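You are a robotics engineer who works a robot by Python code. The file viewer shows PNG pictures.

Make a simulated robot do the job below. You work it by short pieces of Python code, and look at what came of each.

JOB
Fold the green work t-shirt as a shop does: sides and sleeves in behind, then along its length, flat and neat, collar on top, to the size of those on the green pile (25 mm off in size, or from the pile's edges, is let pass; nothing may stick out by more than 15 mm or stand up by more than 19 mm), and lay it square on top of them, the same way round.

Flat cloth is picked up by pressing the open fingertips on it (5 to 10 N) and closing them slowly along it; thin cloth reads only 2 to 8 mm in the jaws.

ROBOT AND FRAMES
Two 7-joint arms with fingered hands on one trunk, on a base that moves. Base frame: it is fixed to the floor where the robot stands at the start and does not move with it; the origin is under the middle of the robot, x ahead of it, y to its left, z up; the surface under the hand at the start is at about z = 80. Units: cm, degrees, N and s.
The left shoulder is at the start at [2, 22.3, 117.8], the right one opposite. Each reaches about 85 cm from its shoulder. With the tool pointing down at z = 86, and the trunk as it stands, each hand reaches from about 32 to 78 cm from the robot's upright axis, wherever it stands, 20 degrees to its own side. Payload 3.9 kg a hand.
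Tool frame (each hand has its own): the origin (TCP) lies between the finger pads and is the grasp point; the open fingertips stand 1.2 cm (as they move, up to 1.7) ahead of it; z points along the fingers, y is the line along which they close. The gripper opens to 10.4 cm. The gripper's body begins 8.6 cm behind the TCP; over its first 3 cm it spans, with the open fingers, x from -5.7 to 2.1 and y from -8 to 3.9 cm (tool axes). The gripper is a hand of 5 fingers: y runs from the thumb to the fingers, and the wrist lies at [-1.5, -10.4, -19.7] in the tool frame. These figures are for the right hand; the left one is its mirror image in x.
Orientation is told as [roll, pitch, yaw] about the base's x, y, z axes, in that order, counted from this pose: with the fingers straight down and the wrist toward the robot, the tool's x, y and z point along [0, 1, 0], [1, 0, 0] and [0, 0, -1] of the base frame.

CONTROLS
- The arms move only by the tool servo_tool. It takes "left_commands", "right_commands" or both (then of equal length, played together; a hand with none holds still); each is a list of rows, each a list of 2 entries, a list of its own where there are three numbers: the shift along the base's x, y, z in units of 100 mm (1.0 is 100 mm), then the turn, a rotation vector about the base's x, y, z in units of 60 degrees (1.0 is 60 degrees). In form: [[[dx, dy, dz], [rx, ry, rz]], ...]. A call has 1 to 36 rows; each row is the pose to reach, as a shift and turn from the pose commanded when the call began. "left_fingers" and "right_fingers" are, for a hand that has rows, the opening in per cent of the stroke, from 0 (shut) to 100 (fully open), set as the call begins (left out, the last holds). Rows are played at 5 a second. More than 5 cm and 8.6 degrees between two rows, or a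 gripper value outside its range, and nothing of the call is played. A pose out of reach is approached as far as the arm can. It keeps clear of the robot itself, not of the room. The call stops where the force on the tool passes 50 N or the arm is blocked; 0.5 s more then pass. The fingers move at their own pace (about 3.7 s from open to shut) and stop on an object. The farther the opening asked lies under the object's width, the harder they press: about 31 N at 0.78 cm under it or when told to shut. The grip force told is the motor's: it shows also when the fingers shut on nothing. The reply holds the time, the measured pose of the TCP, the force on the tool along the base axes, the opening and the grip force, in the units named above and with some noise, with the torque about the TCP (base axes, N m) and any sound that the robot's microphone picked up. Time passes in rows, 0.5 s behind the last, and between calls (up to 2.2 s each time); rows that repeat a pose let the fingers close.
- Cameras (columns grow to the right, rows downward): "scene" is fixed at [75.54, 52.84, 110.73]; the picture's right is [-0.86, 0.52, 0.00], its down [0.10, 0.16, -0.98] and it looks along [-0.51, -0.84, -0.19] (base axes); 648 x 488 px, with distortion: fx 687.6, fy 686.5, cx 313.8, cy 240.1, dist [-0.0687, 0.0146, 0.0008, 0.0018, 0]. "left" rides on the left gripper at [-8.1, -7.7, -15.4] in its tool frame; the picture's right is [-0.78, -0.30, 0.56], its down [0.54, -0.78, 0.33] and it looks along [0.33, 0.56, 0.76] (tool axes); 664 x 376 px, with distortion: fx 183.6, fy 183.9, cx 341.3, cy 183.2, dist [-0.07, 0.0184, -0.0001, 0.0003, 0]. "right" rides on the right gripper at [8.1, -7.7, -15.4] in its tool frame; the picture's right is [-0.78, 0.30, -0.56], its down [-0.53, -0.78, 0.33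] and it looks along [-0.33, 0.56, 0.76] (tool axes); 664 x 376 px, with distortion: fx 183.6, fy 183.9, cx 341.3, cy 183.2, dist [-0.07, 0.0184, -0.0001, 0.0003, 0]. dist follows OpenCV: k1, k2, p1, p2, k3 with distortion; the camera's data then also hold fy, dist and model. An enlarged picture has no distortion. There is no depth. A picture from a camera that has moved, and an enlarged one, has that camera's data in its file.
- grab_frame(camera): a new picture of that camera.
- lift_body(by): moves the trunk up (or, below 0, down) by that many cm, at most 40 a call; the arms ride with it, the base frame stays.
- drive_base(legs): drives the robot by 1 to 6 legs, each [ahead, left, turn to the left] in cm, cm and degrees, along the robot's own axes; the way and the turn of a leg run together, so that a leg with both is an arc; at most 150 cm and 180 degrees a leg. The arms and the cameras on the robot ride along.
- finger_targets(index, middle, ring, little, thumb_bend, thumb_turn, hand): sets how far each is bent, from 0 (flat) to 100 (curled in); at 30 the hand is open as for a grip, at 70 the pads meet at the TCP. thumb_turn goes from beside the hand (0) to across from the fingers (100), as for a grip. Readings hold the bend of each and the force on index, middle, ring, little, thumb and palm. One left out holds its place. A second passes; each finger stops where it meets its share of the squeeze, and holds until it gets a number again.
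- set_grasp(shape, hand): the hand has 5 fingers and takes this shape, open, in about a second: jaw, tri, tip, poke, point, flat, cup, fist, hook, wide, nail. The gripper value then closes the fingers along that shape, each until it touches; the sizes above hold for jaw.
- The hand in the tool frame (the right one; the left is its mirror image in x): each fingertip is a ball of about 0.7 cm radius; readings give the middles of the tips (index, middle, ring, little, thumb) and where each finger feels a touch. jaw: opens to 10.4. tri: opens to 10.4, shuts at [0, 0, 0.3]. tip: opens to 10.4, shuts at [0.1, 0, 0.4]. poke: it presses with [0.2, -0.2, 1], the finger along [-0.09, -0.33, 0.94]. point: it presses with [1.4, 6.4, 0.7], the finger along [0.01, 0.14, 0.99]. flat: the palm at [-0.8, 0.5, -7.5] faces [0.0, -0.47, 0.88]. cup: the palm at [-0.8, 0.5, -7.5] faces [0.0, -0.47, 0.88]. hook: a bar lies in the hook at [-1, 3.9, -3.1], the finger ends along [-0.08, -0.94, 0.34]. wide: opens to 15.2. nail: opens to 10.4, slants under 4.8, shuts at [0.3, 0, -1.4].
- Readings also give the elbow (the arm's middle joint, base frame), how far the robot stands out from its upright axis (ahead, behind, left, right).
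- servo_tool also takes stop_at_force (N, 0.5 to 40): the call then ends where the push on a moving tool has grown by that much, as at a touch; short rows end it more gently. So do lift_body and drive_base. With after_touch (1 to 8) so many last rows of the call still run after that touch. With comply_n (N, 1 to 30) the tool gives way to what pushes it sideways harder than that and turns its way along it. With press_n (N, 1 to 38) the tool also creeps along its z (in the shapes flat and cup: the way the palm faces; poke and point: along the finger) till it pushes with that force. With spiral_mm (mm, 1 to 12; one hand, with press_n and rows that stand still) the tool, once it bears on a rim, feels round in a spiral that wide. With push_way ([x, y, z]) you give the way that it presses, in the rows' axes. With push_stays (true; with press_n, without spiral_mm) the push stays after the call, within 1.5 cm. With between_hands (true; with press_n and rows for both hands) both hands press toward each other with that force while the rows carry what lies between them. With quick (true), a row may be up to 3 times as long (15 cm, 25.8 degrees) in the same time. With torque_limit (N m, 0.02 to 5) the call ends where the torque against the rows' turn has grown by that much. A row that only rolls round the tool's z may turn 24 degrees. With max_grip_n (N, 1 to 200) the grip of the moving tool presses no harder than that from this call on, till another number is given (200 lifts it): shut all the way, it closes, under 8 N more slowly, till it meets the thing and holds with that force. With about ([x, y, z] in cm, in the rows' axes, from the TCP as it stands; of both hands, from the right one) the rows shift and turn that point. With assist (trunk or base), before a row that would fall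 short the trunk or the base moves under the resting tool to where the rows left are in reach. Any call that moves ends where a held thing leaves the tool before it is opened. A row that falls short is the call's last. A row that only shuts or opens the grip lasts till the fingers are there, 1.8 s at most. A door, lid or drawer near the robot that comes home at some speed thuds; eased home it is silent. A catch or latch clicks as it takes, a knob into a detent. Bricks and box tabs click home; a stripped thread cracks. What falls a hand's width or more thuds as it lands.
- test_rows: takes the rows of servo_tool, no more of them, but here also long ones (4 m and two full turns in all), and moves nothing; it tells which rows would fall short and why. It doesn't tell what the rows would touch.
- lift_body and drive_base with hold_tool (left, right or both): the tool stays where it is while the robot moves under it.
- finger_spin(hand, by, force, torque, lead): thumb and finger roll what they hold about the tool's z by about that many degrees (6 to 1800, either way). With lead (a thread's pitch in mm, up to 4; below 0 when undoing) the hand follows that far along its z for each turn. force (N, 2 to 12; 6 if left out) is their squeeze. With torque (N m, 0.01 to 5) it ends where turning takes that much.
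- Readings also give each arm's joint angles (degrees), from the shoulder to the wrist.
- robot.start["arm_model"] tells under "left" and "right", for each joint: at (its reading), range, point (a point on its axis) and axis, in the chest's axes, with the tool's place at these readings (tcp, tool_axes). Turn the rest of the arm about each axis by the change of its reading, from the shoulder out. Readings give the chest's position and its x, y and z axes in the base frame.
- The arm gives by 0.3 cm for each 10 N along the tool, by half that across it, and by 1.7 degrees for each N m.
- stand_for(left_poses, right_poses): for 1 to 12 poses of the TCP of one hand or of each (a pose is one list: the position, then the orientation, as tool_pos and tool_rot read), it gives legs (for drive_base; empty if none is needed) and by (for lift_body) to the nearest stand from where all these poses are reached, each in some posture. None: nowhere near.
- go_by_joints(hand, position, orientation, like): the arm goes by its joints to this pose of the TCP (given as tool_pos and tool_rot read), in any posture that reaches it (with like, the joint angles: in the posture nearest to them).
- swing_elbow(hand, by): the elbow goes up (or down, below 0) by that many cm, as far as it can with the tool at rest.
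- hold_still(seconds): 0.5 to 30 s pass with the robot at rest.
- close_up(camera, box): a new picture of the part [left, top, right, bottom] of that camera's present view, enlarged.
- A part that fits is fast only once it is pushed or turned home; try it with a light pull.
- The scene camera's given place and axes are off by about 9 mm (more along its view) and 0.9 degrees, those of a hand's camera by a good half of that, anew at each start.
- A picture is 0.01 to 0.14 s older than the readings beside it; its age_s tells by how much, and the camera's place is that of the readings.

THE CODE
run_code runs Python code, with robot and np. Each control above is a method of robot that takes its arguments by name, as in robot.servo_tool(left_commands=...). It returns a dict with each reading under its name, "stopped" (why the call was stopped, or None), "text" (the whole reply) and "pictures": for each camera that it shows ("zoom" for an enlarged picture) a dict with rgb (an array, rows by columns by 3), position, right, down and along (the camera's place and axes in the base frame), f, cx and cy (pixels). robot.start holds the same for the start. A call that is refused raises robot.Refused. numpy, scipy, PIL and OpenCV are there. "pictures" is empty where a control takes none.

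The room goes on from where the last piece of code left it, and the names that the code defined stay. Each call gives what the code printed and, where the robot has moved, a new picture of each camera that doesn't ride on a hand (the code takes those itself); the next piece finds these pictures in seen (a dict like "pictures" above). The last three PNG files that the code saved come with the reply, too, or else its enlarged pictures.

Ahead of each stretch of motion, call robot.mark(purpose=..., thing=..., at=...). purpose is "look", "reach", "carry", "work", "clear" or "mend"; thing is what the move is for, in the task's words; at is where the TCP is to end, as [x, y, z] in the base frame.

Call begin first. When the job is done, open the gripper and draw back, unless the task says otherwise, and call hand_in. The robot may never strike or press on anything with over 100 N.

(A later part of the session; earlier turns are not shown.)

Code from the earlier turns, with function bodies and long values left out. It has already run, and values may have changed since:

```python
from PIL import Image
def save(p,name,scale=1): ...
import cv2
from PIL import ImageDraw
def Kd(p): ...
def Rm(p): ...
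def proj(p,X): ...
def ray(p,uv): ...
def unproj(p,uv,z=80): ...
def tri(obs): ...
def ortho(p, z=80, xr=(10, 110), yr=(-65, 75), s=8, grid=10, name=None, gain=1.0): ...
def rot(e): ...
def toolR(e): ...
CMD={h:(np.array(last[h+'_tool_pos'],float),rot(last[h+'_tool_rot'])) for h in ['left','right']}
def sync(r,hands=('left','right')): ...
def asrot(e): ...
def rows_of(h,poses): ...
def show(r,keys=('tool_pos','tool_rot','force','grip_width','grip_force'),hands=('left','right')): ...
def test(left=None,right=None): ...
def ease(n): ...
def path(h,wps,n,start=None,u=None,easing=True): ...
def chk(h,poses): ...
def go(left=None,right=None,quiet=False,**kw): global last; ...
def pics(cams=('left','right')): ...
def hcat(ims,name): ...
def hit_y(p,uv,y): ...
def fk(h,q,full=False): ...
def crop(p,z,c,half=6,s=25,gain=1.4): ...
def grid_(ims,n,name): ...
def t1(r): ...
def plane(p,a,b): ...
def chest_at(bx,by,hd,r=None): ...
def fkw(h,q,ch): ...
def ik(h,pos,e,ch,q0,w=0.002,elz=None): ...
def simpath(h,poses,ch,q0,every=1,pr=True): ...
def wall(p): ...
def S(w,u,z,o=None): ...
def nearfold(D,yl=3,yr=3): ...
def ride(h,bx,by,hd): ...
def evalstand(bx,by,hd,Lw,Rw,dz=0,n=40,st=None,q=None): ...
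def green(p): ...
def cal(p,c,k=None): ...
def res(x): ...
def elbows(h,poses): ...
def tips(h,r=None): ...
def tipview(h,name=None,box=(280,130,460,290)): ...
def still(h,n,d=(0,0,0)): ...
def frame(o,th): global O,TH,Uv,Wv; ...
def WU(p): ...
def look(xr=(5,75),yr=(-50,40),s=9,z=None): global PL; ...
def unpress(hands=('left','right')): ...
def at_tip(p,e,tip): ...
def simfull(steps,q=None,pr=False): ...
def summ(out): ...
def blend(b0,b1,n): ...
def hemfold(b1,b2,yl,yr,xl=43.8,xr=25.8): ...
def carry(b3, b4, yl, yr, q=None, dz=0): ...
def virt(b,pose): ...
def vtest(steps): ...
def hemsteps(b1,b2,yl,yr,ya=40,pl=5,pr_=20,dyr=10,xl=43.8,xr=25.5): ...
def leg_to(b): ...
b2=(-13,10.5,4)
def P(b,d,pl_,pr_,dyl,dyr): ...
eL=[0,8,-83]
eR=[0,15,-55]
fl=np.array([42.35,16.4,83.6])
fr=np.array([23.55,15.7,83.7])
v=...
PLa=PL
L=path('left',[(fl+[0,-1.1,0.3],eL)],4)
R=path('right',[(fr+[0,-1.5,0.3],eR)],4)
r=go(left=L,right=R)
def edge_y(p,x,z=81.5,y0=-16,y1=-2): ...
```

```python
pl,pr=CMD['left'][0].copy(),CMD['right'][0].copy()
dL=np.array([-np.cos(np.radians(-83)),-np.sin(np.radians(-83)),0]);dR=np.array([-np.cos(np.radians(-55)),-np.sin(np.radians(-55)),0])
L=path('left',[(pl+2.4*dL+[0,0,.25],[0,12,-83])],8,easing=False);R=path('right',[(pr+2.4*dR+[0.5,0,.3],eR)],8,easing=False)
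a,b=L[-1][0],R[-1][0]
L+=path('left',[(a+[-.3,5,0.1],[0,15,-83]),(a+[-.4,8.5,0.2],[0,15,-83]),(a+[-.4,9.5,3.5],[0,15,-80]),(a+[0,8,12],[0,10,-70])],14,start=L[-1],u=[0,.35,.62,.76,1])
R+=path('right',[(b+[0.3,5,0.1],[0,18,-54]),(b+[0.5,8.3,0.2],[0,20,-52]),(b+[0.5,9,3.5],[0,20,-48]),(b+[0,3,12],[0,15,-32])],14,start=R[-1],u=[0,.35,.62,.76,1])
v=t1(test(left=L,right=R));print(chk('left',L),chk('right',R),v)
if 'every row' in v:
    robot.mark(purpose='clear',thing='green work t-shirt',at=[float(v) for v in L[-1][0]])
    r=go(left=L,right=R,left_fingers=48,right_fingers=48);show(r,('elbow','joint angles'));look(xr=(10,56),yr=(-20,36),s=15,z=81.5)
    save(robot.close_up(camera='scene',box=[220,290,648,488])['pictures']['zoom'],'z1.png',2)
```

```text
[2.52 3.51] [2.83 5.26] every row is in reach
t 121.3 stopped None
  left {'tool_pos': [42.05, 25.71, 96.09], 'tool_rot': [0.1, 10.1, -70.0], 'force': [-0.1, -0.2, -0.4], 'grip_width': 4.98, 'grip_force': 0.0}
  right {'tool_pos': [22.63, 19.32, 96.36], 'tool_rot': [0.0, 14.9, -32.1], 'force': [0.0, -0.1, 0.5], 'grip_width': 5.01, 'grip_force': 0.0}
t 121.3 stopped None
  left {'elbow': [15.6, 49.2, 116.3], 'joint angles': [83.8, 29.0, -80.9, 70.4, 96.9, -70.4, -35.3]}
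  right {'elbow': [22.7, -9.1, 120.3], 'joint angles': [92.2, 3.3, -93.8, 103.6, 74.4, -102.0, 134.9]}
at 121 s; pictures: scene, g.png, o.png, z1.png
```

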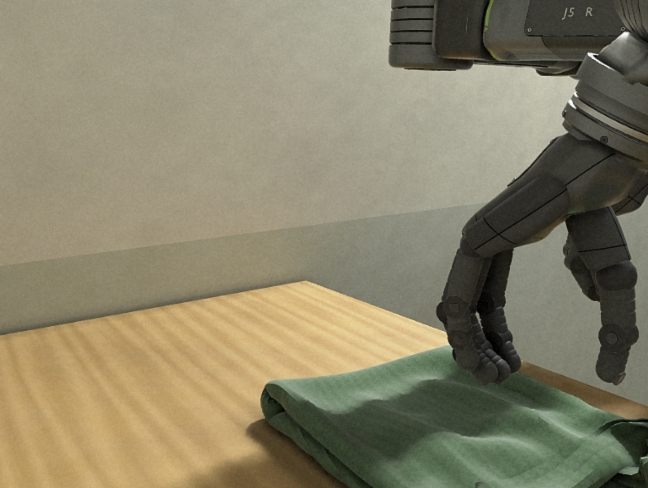

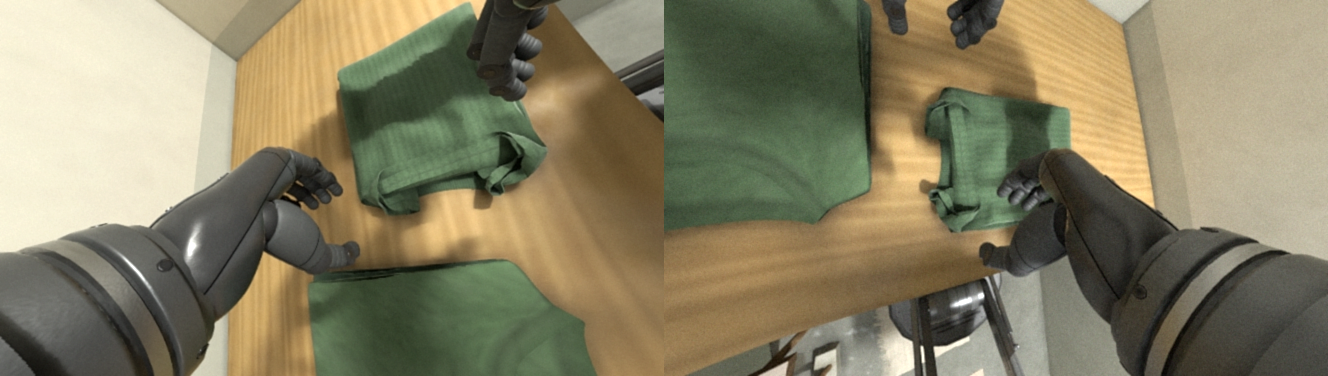

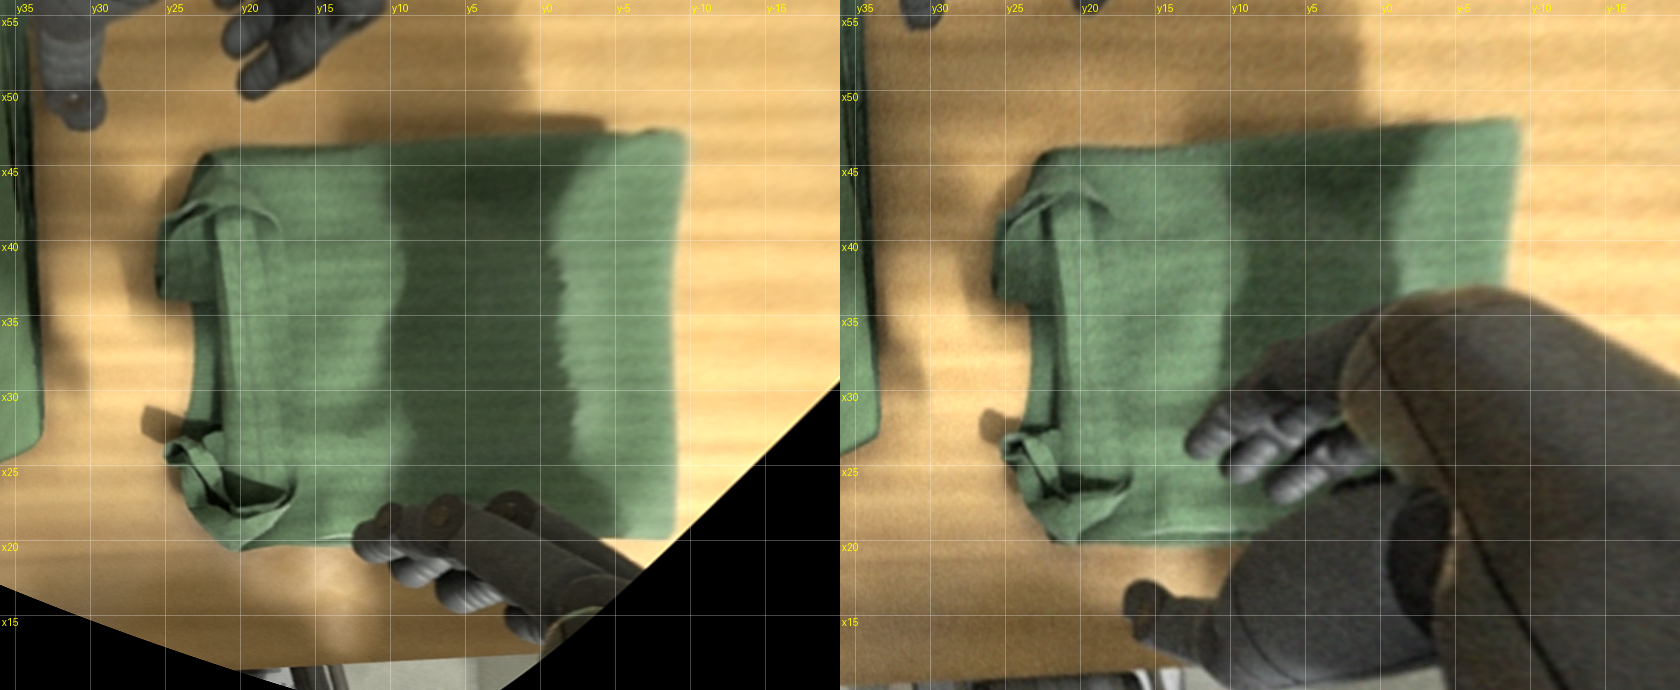

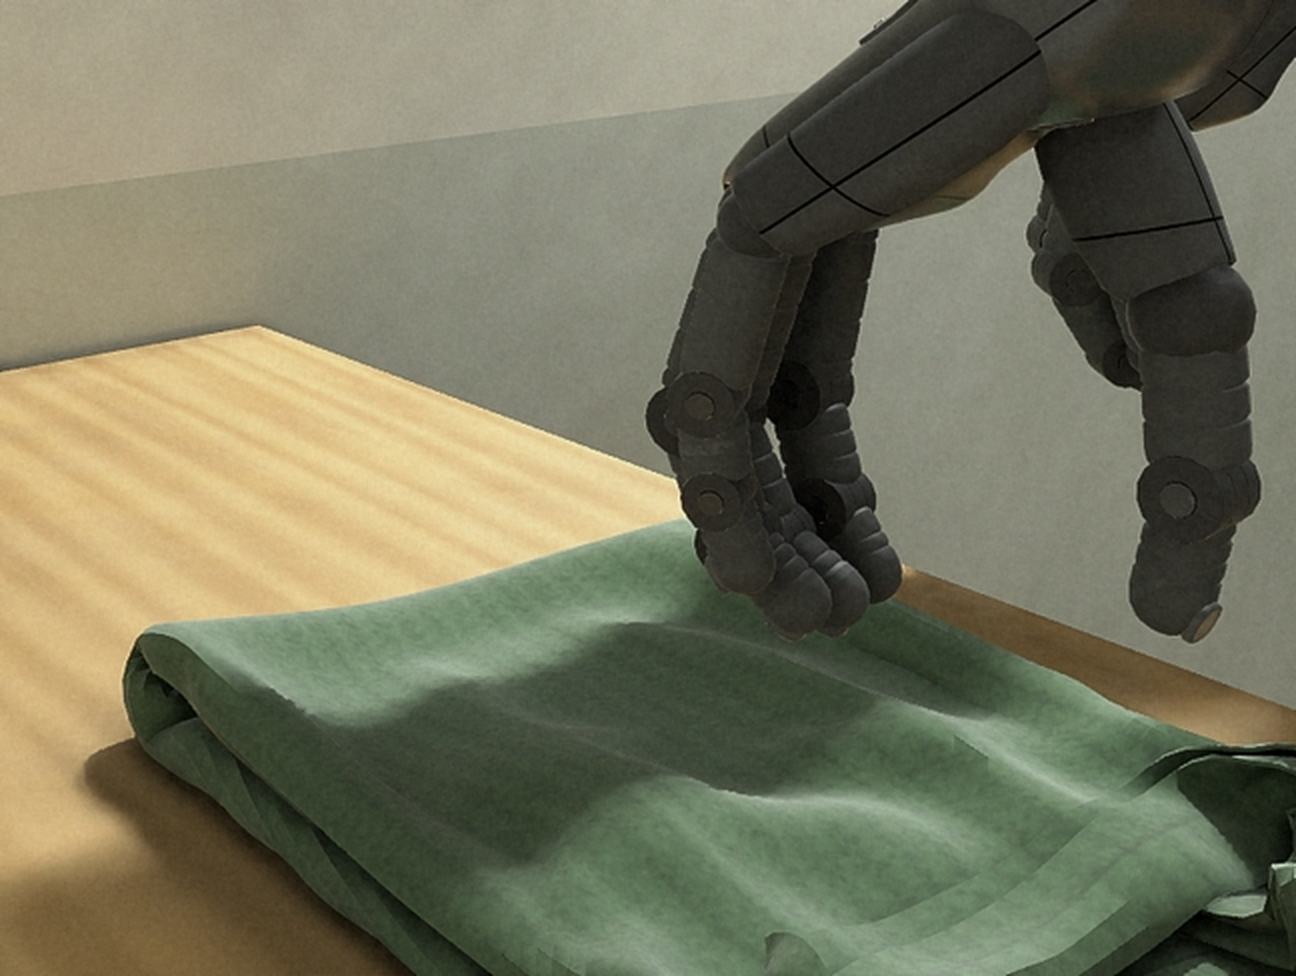

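```python
za=cal(robot.close_up(camera='left',box=[345,115,560,237])['pictures']['zoom'],'left');
zb=cal(robot.close_up(camera='right',box=[200,75,400,245])['pictures']['zoom'],'right');
zc=cal(robot.close_up(camera='left',box=[350,160,450,225])['pictures']['zoom'],'left');
zd=cal(robot.close_up(camera='left',box=[460,120,560,200])['pictures']['zoom'],'left');
ze=cal(robot.close_up(camera='right',box=[245,175,335,240])['pictures']['zoom'],'right');
zf=cal(robot.close_up(camera='right',box=[245,80,335,150])['pictures']['zoom'],'right');
def br(p,g=1.35): return Image.fromarray((p['rgb']*g).clip(0,255).astype(np.uint8))
br(za).resize((1328,754),Image.LANCZOS).save('z1.png')
grid_([br(zc),br(zd),br(zf),br(ze)],2,'g.png')
hcat([ortho(za,z=83,xr=(17,49),yr=(10,30),s=28,grid=2,gain=1.4),ortho(zb,z=83,xr=(17,49),yr=(10,30),s=28,grid=2,gain=1.4)],'o.png')
```

```text
at 121 s; pictures: z1.png, g.png, o.png
```

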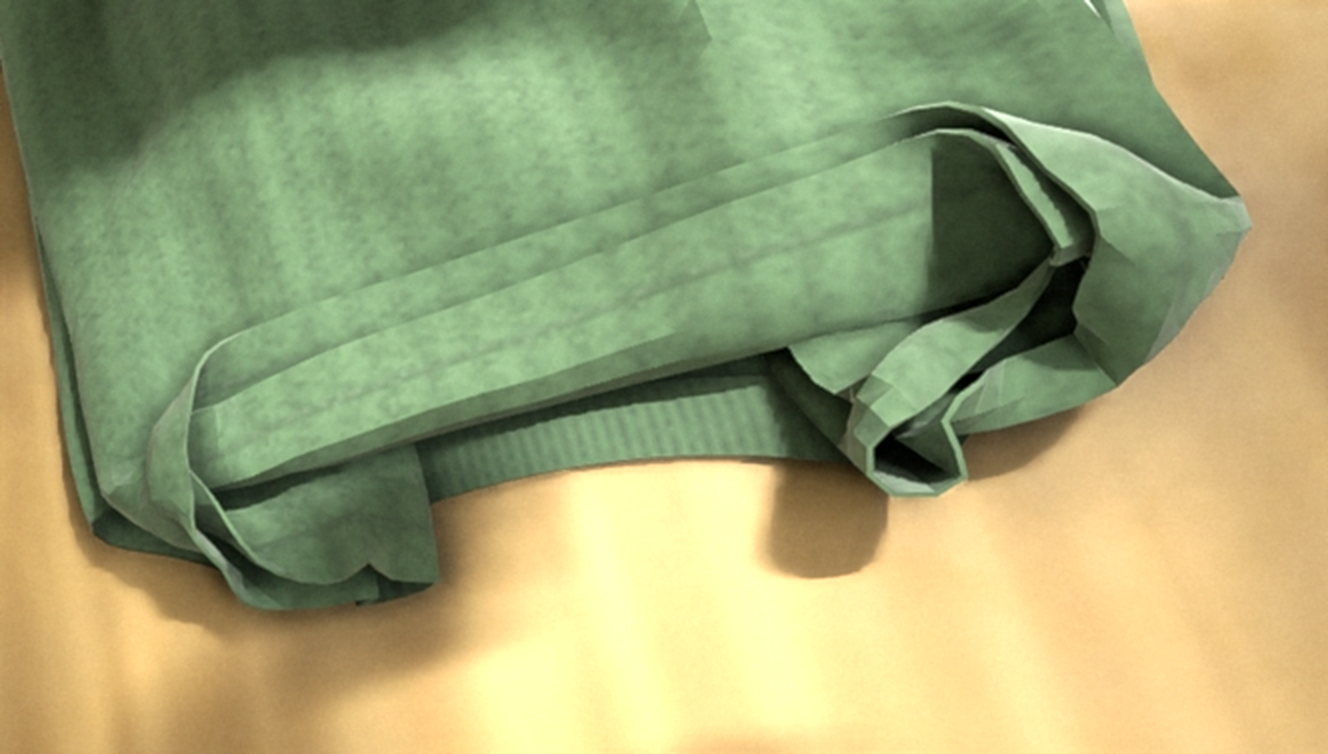

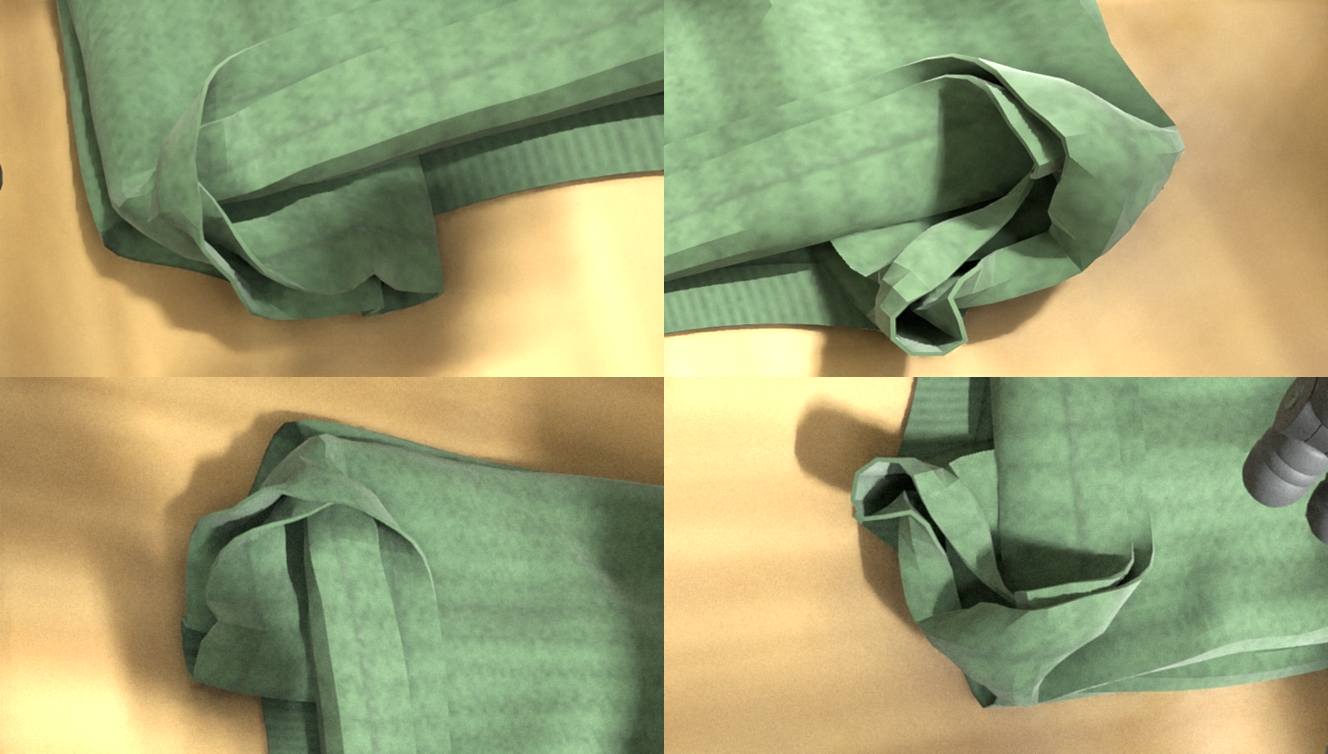

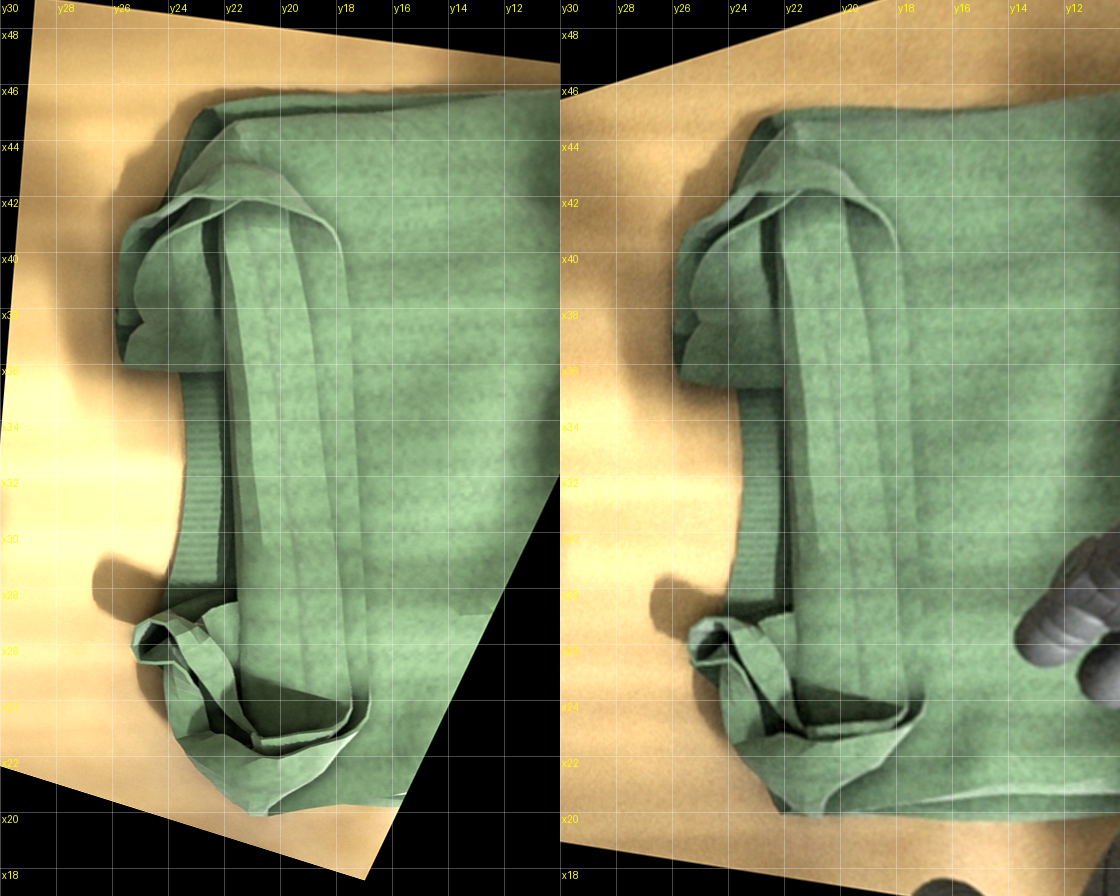

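```python
import matplotlib; matplotlib.use('Agg'); import matplotlib.pyplot as plt
def hmap(pa,pb,xr,yr,zs,s=12,win=1.0,name='h.png',vr=None,shifts=(-1,0,1)):
    def G(p,z):
        im=np.array(ortho(p,z=z,xr=xr,yr=yr,s=s,grid=0)).astype(np.float32);g=np.log(im.mean(2)+8);v=(im.sum(2)>5)
        g=cv2.GaussianBlur(g,(0,0),0.8);g=g-cv2.GaussianBlur(g,(0,0),4);return g/np.sqrt(cv2.GaussianBlur(g*g,(0,0),4)+1e-5)*v
    C=[]
    for z in zs:
        a,b=G(pa,z),G(pb,z);k=win*s/2;bl=lambda m:cv2.GaussianBlur(m,(0,0),k)
        best=None
        for dy in shifts:
            b2=np.roll(b,dy,axis=1);c=bl(a*b2)/np.sqrt(bl(a*a)*bl(b2*b2)+1e-6);best=c if best is None else np.maximum(best,c)
        C.append(best)
    C=np.array(C);Z=np.array(zs)[C.argmax(0)];Q=C.max(0)
    fig,ax=plt.subplots(1,2,figsize=(15,8));ext=[yr[1],yr[0],xr[0],xr[1]]
    ax[0].imshow(np.array(ortho(pa,z=float(np.median(Z[Q>.4])),xr=xr,yr=yr,s=s*2,grid=0,gain=1.4)),extent=ext)
    m=ax[1].imshow(np.where(Q>.33,Z,np.nan),extent=ext,cmap='turbo',vmin=(vr or zs)[0],vmax=(vr or zs)[-1]);plt.colorbar(m);ax[1].grid(alpha=.3);plt.tight_layout();plt.savefig(name,dpi=90);plt.close()
    return Z,Q
Z,Q=hmap(za,zb,(16,50),(8,32),np.arange(79,86.1,0.15),shifts=(-2,-1,0,1,2))
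print(za['position'],zb['position'])
```

```text
Traceback (most recent call last):
  File "code50", line 2, in <module>
    import matplotlib; matplotlib.use('Agg'); import matplotlib.pyplot as plt
    ^^^^^^^^^^^^^^^^^
ModuleNotFoundError: No module named 'matplotlib'
at 121 s; pictures: none, as the robot has not moved
```

```python
def hmap(pa,pb,xr,yr,zs,s=12,win=1.0,name='h.png',vr=None,shifts=((0,0),),up=2,step=2,qmin=.33):
    def G(p,z):
        im=np.array(ortho(p,z=z,xr=xr,yr=yr,s=s,grid=0)).astype(np.float32);g=np.log(im.mean(2)+8);v=(im.sum(2)>5)
        g=cv2.GaussianBlur(g,(0,0),0.8);g=g-cv2.GaussianBlur(g,(0,0),4);return (g/np.sqrt(cv2.GaussianBlur(g*g,(0,0),4)+1e-5)*v).astype(np.float32)
    C=[]
    for z in zs:
        a,b=G(pa,z),G(pb,z);k=win*s/2;bl=lambda m:cv2.GaussianBlur(m,(0,0),k)
        best=None
        for sh in shifts:
            b2=np.roll(b,sh,axis=(0,1));c=bl(a*b2)/np.sqrt(bl(a*a)*bl(b2*b2)+1e-6);best=c if best is None else np.maximum(best,c)
        C.append(best)
    C=np.array(C);Z=np.array(zs)[C.argmax(0)];Q=C.max(0);vr=vr or (zs[0],zs[-1])
    A=ortho(pa,z=float(np.median(Z[Q>.4])),xr=xr,yr=yr,s=s*up,grid=2 if step<=2 else 5,gain=1.4)
    col=cv2.applyColorMap((np.clip((Z-vr[0])/(vr[1]-vr[0]),0,1)*255).astype(np.uint8),cv2.COLORMAP_TURBO)[...,::-1].copy();col[Q<qmin]=128
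    Bm=Image.fromarray(col).resize(A.size,Image.NEAREST);D=ImageDraw.Draw(Bm)
    for x in np.arange(xr[0]+1,xr[1],step):
        for y in np.arange(yr[0]+1,yr[1],step):
            i,j=int((xr[1]-x)*s),int((yr[1]-y)*s)
            if Q[i,j]>=qmin:D.text((j*up-10,i*up-5),'%.1f'%(Z[i,j]-80),fill='black')
    hcat([A,Bm],name);return Z,Q
Z,Q=hmap(za,zb,(16,50),(8,32),np.arange(79,86.1,0.15),shifts=[(0,k) for k in(-2,-1,0,1,2)],s=14)
print(za['position'],zb['position'])
```

```text
[ 32.72867019  27.78245166 112.33246786] [ 24.15123505  27.93313959 113.40673574]
at 121 s; pictures: h.png
```

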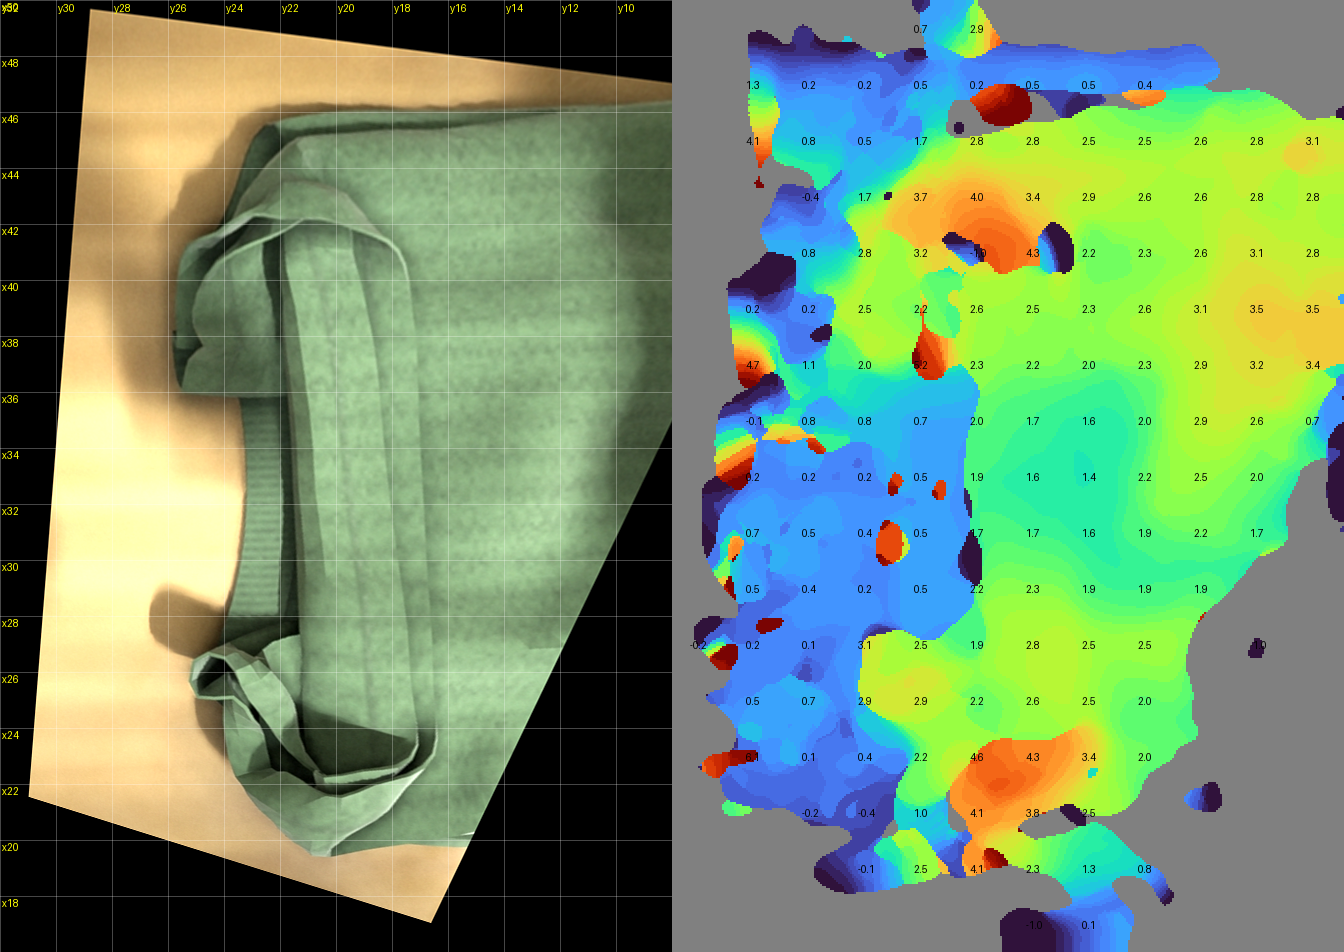

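```python
print(t1(test(left=[([42.4,21.3,83.4],[0,0,-86])],right=[([22.6,21,83.6],[0,10,-62])])))
for pr_,yr_ in [(0,-55),(5,-60),(10,-65),(15,-70),(0,-45),(20,-75)]:
    print(pr_,yr_,t1(test(left=[([42.4,21.3,83.4],[0,0,-86])],right=[([22.6,21,83.6],[0,pr_,yr_])])))
for pl_,ye in [(0,-2),(-15,-4),(-25,-6),(-30,-8)]:
    print(pl_,ye,t1(test(left=[([42.4,21.3,83.4],[0,0,-86]),([44,14,95],[0,pl_/2,-84]),([44.8,2,105],[0,pl_,-80]),([45,ye,104],[0,pl_,-80]),([44,17,84],[0,0,-85])],
        right=[([22.6,21,83.6],[0,8,-58]),([21.5,14,95],[0,10,-58]),([21.5,2,105],[0,10,-58]),([21.7,ye,104],[0,10,-58]),([21,17,84],[0,8,-58])])))
```

```text
every row is in reach
0 -55 every row is in reach
5 -60 every row is in reach
10 -65 every row is in reach
15 -70 every row is in reach
0 -45 every row is in reach
20 -75 every row is in reach
0 -2 every row is in reach
-15 -4 every row is in reach
-25 -6 every row is in reach
-30 -8 every row is in reach
at 121 s; pictures: scene
```

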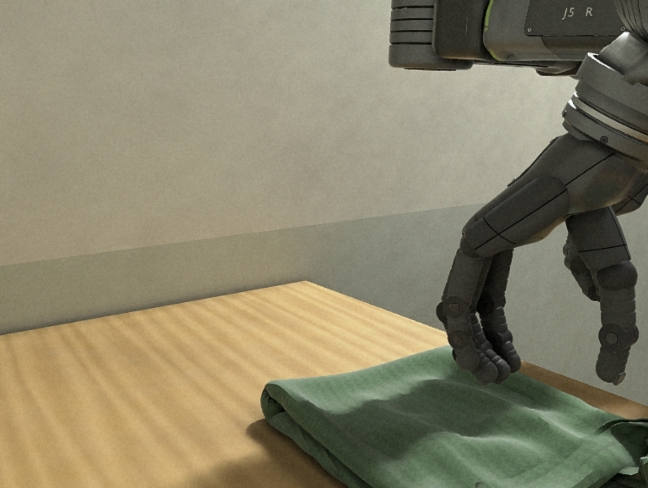

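```python
gl=np.array([41.7,21.0,83.15]);gr=np.array([23.0,20.7,83.05]);eL=[0,0,-88];eR=[0,2,-67]
L=path('left',[(gl+[0,0.5,4],[0,1,-86]),(gl,eL)],11);R=path('right',[(gr+[0,0,4],[0,4,-63]),(gr,eR)],11)
v=t1(test(left=L,right=R));print(chk('left',L),chk('right',R),v)
if 'every row' in v:
    robot.mark(purpose='mend',thing='green work t-shirt',at=[float(v) for v in gl])
    r=go(left=L,right=R,left_fingers=90,right_fingers=95);show(r,('elbow','joint angles'))
    grid_([tipview('left',box=(290,130,490,310)),tipview('right',box=(200,130,400,310)),tipview('right',box=(170,0,370,130)),tipview('left',box=(450,60,664,240))],2,'g.png')
```

```text
[1.61 2.95] [1.78 4.63] every row is in reach
t 124.1 stopped None
  left {'tool_pos': [41.66, 21.03, 83.06], 'tool_rot': [-0.2, 0.1, -87.8], 'force': [-0.1, -0.1, 0.1], 'grip_width': 9.42, 'grip_force': 0.0}
  right {'tool_pos': [22.95, 20.91, 83.08], 'tool_rot': [0.0, 1.9, -67.1], 'force': [0.0, 0.2, 0.5], 'grip_width': 9.36, 'grip_force': 0.0}
t 124.1 stopped None
  left {'elbow': [15.7, 44.3, 108.0], 'joint angles': [68.3, 19.7, -76.0, 53.7, 103.5, -65.1, -68.8]}
  right {'elbow': [18.9, -0.6, 108.5], 'joint angles': [70.9, -12.2, -99.3, 77.1, 60.7, -114.8, 161.6]}
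at 124 s; pictures: scene, g.png
```

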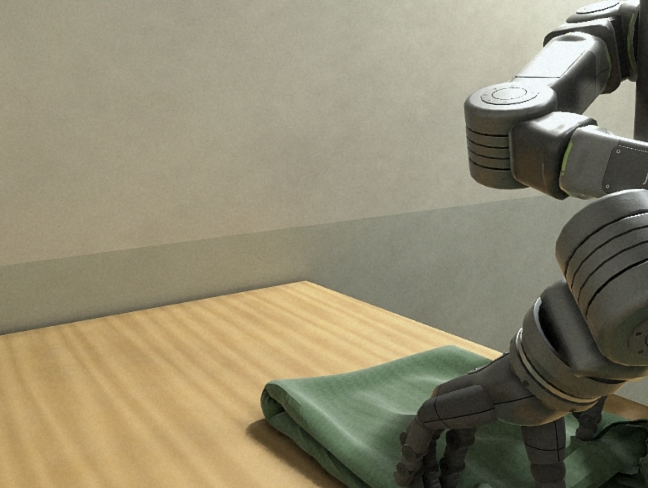

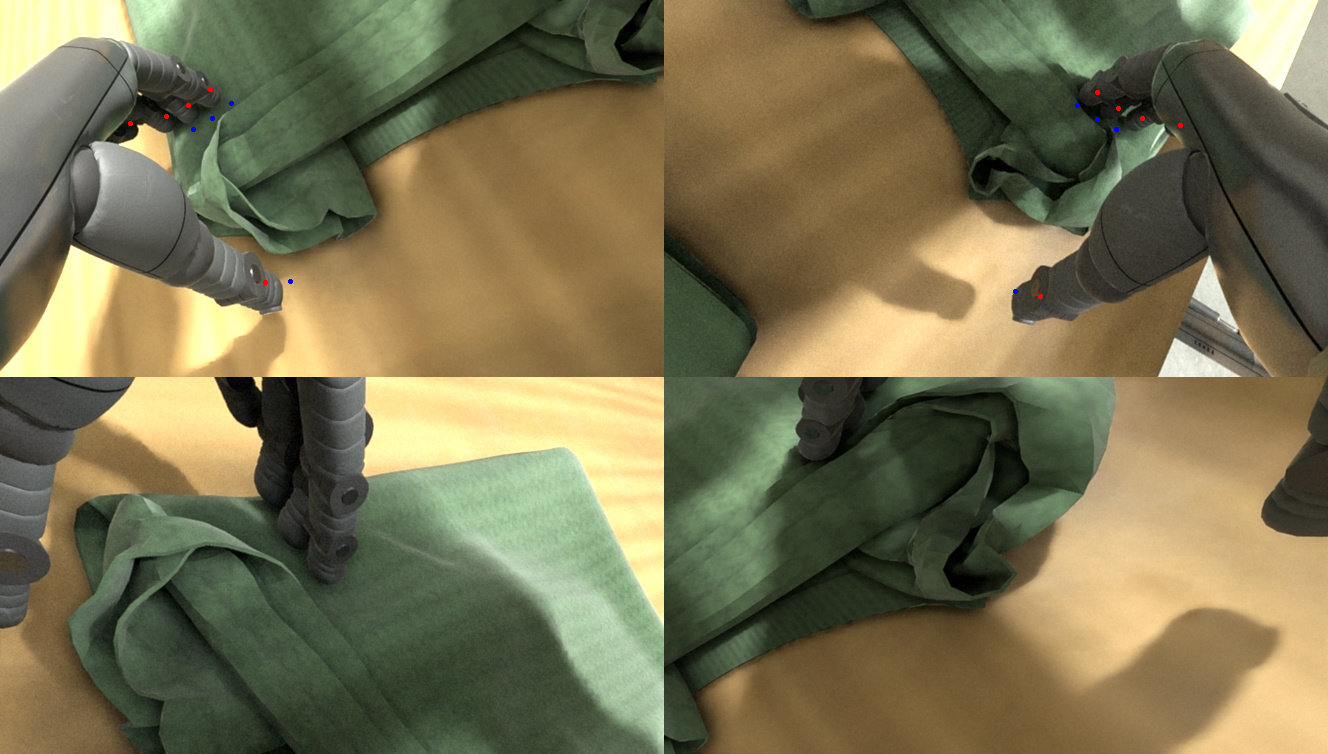

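```python
r=go(left=still('left',17),right=still('right',17),left_fingers=0,right_fingers=0);show(r,('fingertips',))
grid_([tipview('left',box=(290,130,490,310)),tipview('right',box=(200,130,400,310)),tipview('right',box=(170,0,370,130)),tipview('left',box=(450,60,664,240))],2,'g.png')
```

```text
t 131.5 stopped None
  left {'tool_pos': [41.67, 21.03, 83.07], 'tool_rot': [-0.2, 0.1, -87.8], 'force': [-0.3, -0.4, 0.1], 'grip_width': 0.0, 'grip_force': 31.2}
  right {'tool_pos': [22.96, 20.89, 83.1], 'tool_rot': [0.0, 1.9, -67.1], 'force': [0.2, -0.1, 0.5], 'grip_width': 0.0, 'grip_force': 31.0}
t 131.5 stopped None
  left {'fingertips': [[-0.66, 0.71, 0.49], [1.05, 0.14, 0.54], [2.71, 0.02, 0.13], [4.23, 0.14, -1.19], [-0.18, -0.68, 0.2]]}
  right {'fingertips': [[0.72, 0.32, 0.43], [-0.71, 0.47, 0.52], [-2.7, -0.09, -0.02], [-4.18, 3.91, -1.1], [0.13, -1.08, 0.36]]}
at 132 s; pictures: scene, g.png
```

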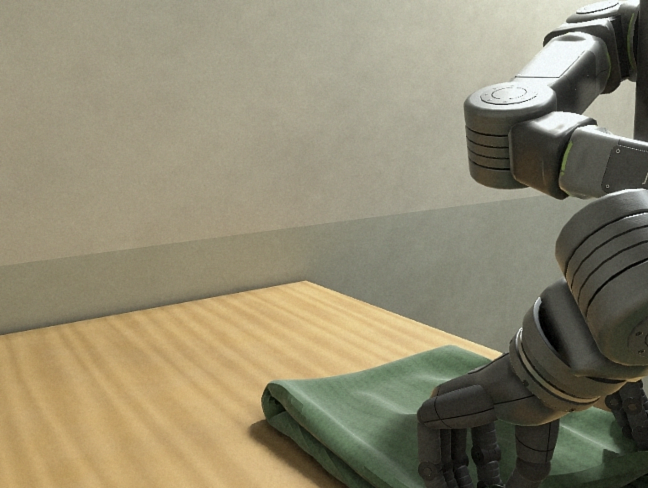

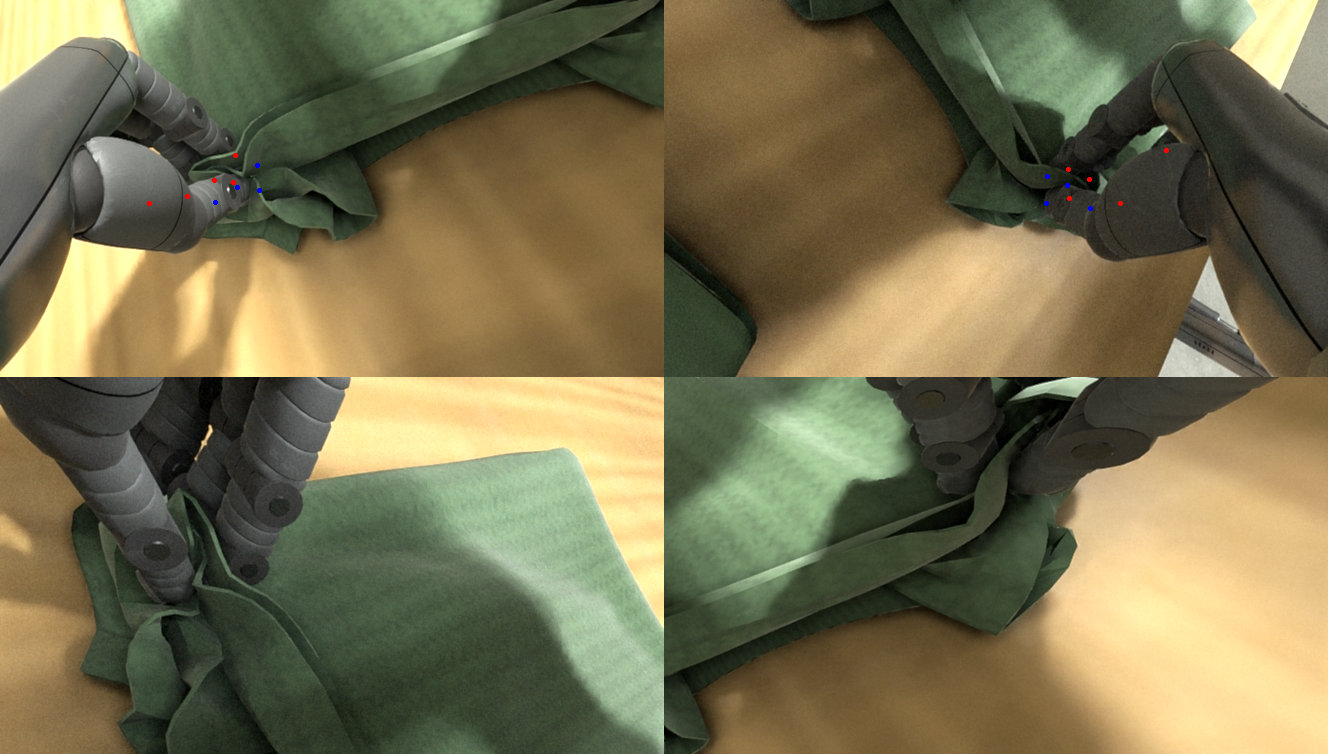

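```python
L=path('left',[(gl+[0.3,-0.8,4],[0,-2,-87]),(gl+[0.9,-3.5,11],[0,-6,-86])],7);R=path('right',[(gr+[-0.3,-0.8,4],[0,4,-66]),(gr+[-0.7,-3.5,11],[0,6,-64])],7)
v=t1(test(left=L,right=R));print(chk('left',L),chk('right',R),v)
if 'every row' in v:
    robot.mark(purpose='mend',thing='green work t-shirt',at=[float(v) for v in L[-1][0]])
    r=go(left=L,right=R);look(xr=(10,56),yr=(-20,36),s=15,z=81)
    save(robot.close_up(camera='scene',box=[220,230,648,488])['pictures']['zoom'],'z1.png',2)
```

```text
[2.11 1.16] [2.11 0.97] every row is in reach
t 133.6 stopped None
  left {'tool_pos': [42.53, 17.47, 94.15], 'tool_rot': [-0.2, -6.0, -86.2], 'force': [-1.5, 0.0, -0.4], 'grip_width': 0.0, 'grip_force': 31.1}
  right {'tool_pos': [22.3, 17.3, 94.13], 'tool_rot': [-0.3, 5.8, -64.0], 'force': [1.6, 0.0, -0.1], 'grip_width': 0.0, 'grip_force': 30.4}
at 134 s; pictures: scene, g.png, o.png, z1.png
```

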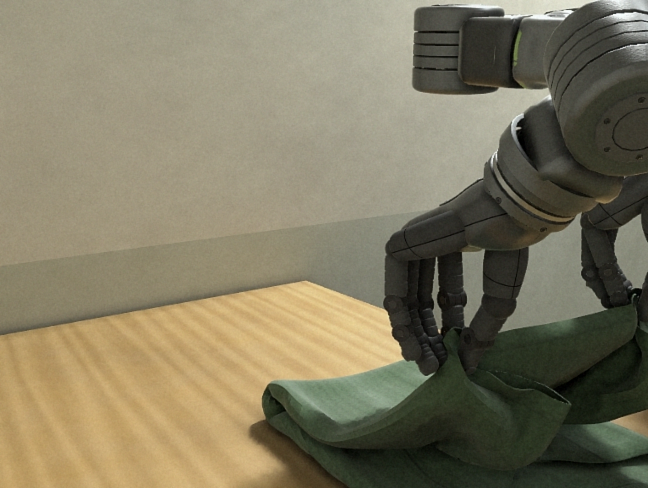

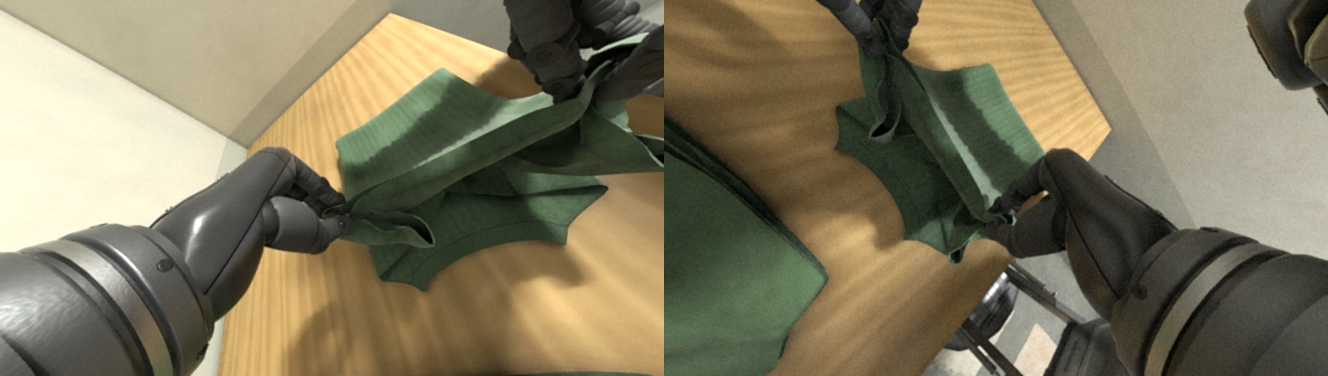

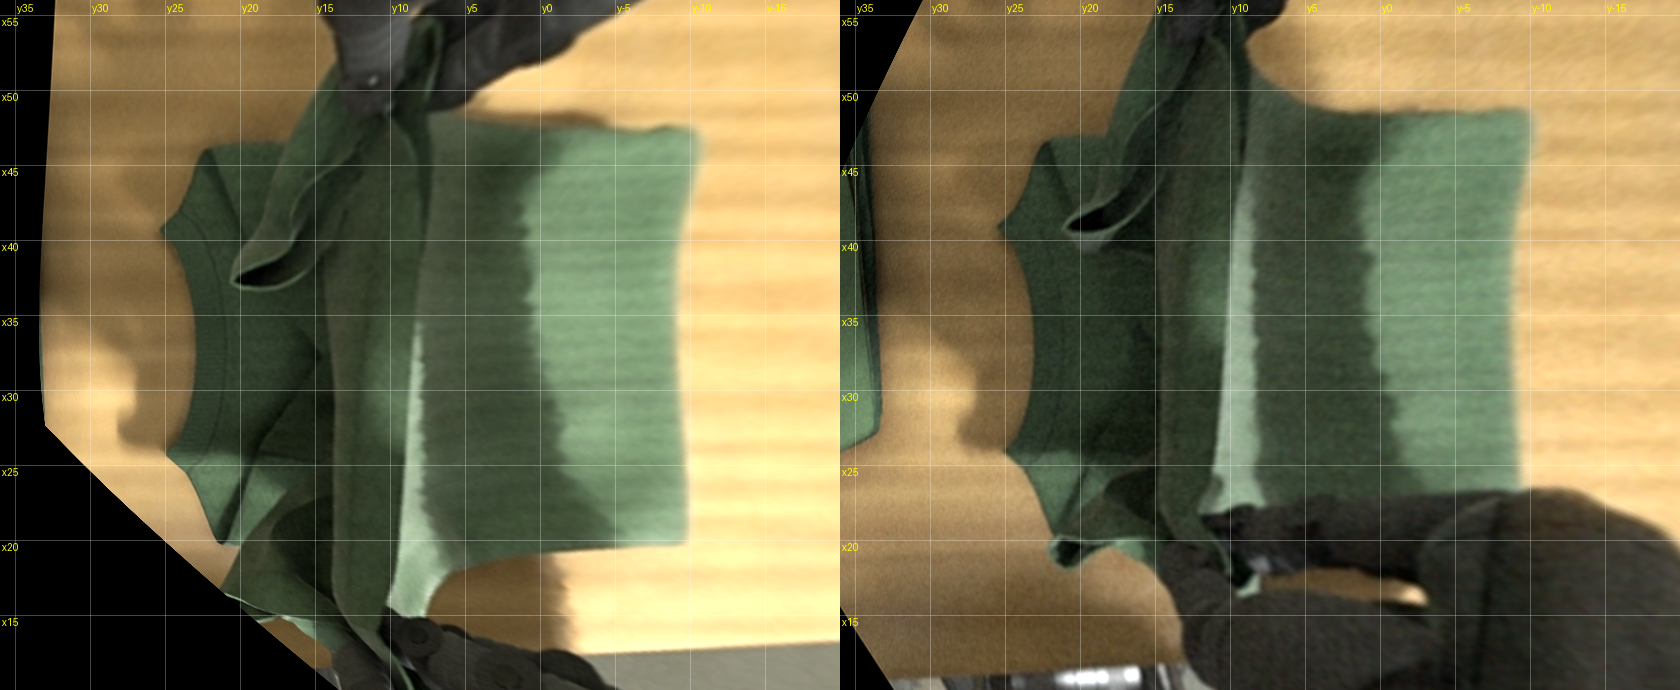

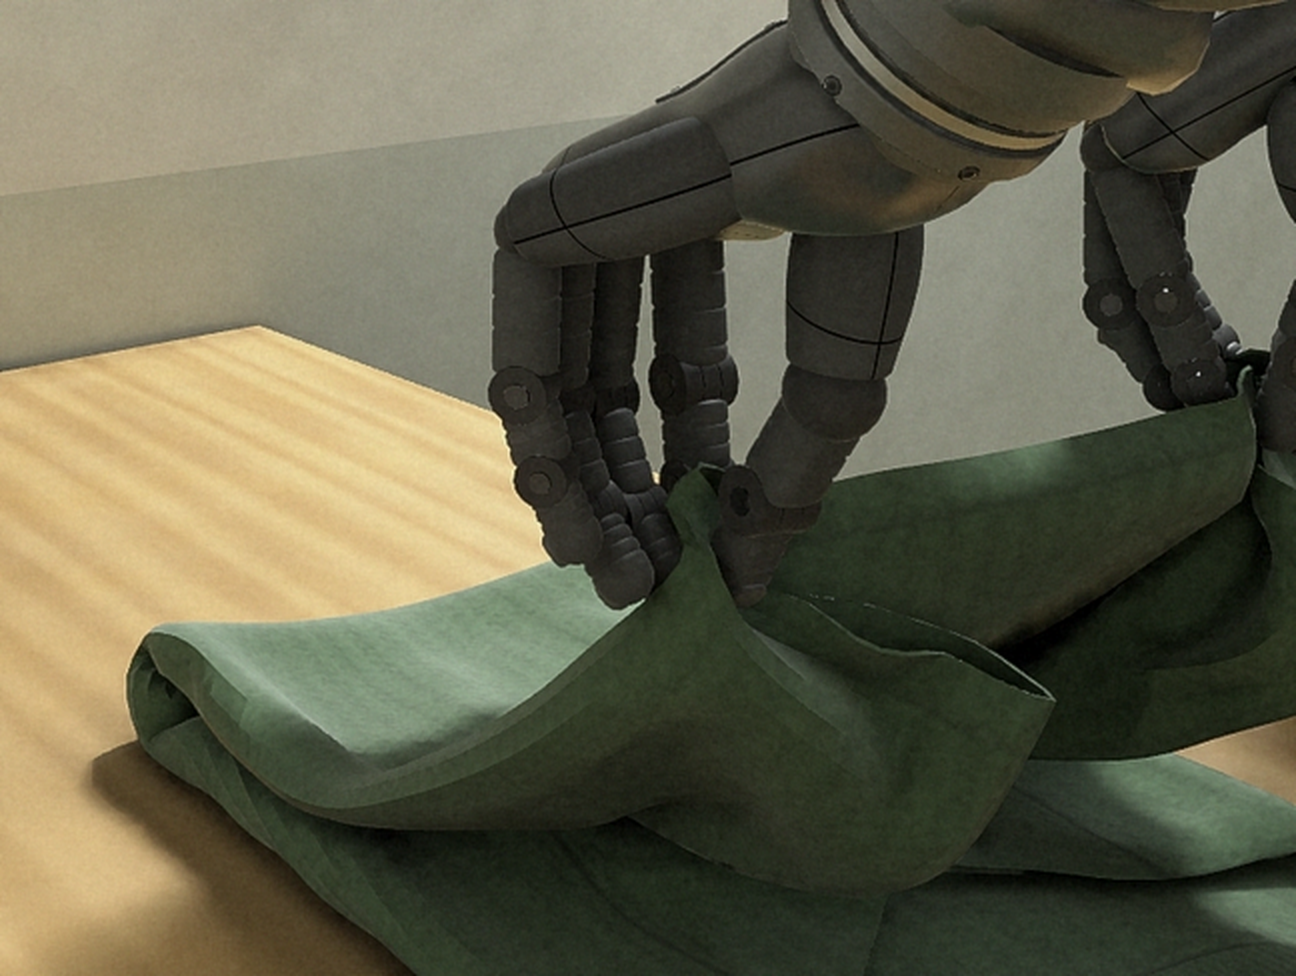

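```python
def hp(y,z,pl_,pr_,yl_=-86,yr_=-63,mid0=32.45):
    m=mid0+(17.4-y)*0.033
    return (np.array([m+10.0,y+0.15,z]),[0,pl_,yl_]),(np.array([m-10.0,y-0.15,z]),[0,pr_,yr_])
W_=[hp(11,103.5,-14,6),hp(1,109.5,-25,4,-84,-60),hp(-9.5,109.5,-36,2,-82,-58)]
L=path('left',[w[0] for w in W_],14);R=path('right',[w[1] for w in W_],14)
v=t1(test(left=L,right=R));print(chk('left',L),chk('right',R),v);o=elbows('right',R)
if 'every row' in v and min(wall(x[2][3]) for x in o)>11:
    robot.mark(purpose='mend',thing='green work t-shirt',at=[float(v) for v in L[-1][0]])
    r=go(left=L,right=R);show(r,('elbow','joint angles'));look(xr=(10,56),yr=(-20,36),s=15,z=81)
    save(robot.close_up(camera='scene',box=[150,130,648,488])['pictures']['zoom'],'z1.png',2)
```

```text
[3.29 2.94] [3.29 0.95] every row is in reach
right err 0.00 min wall 24.3 min elbow z 119.0 end elbow [ 13.  -32.2 130.4] q [ 118.   47.  -98.  131.   90. -115.  140.]
t 138.1 stopped None
  left {'tool_pos': [43.34, -9.37, 109.46], 'tool_rot': [0.2, -36.1, -82.0], 'force': [-1.4, 0.1, -0.6], 'grip_width': 0.0, 'grip_force': 31.2}
  right {'tool_pos': [23.37, -9.53, 109.57], 'tool_rot': [0.0, 2.1, -58.2], 'force': [1.2, 0.0, 0.1], 'grip_width': 0.0, 'grip_force': 31.0}
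t 138.1 stopped None
  left {'elbow': [19.5, 31.0, 115.0], 'joint angles': [81.5, -4.1, -68.5, 49.1, 121.3, -44.4, -56.1]}
  right {'elbow': [9.7, -30.2, 138.1], 'joint angles': [138.2, 40.7, -120.0, 130.5, 96.3, -98.8, 139.5]}
at 139 s; pictures: scene, g.png, o.png, z1.png
```

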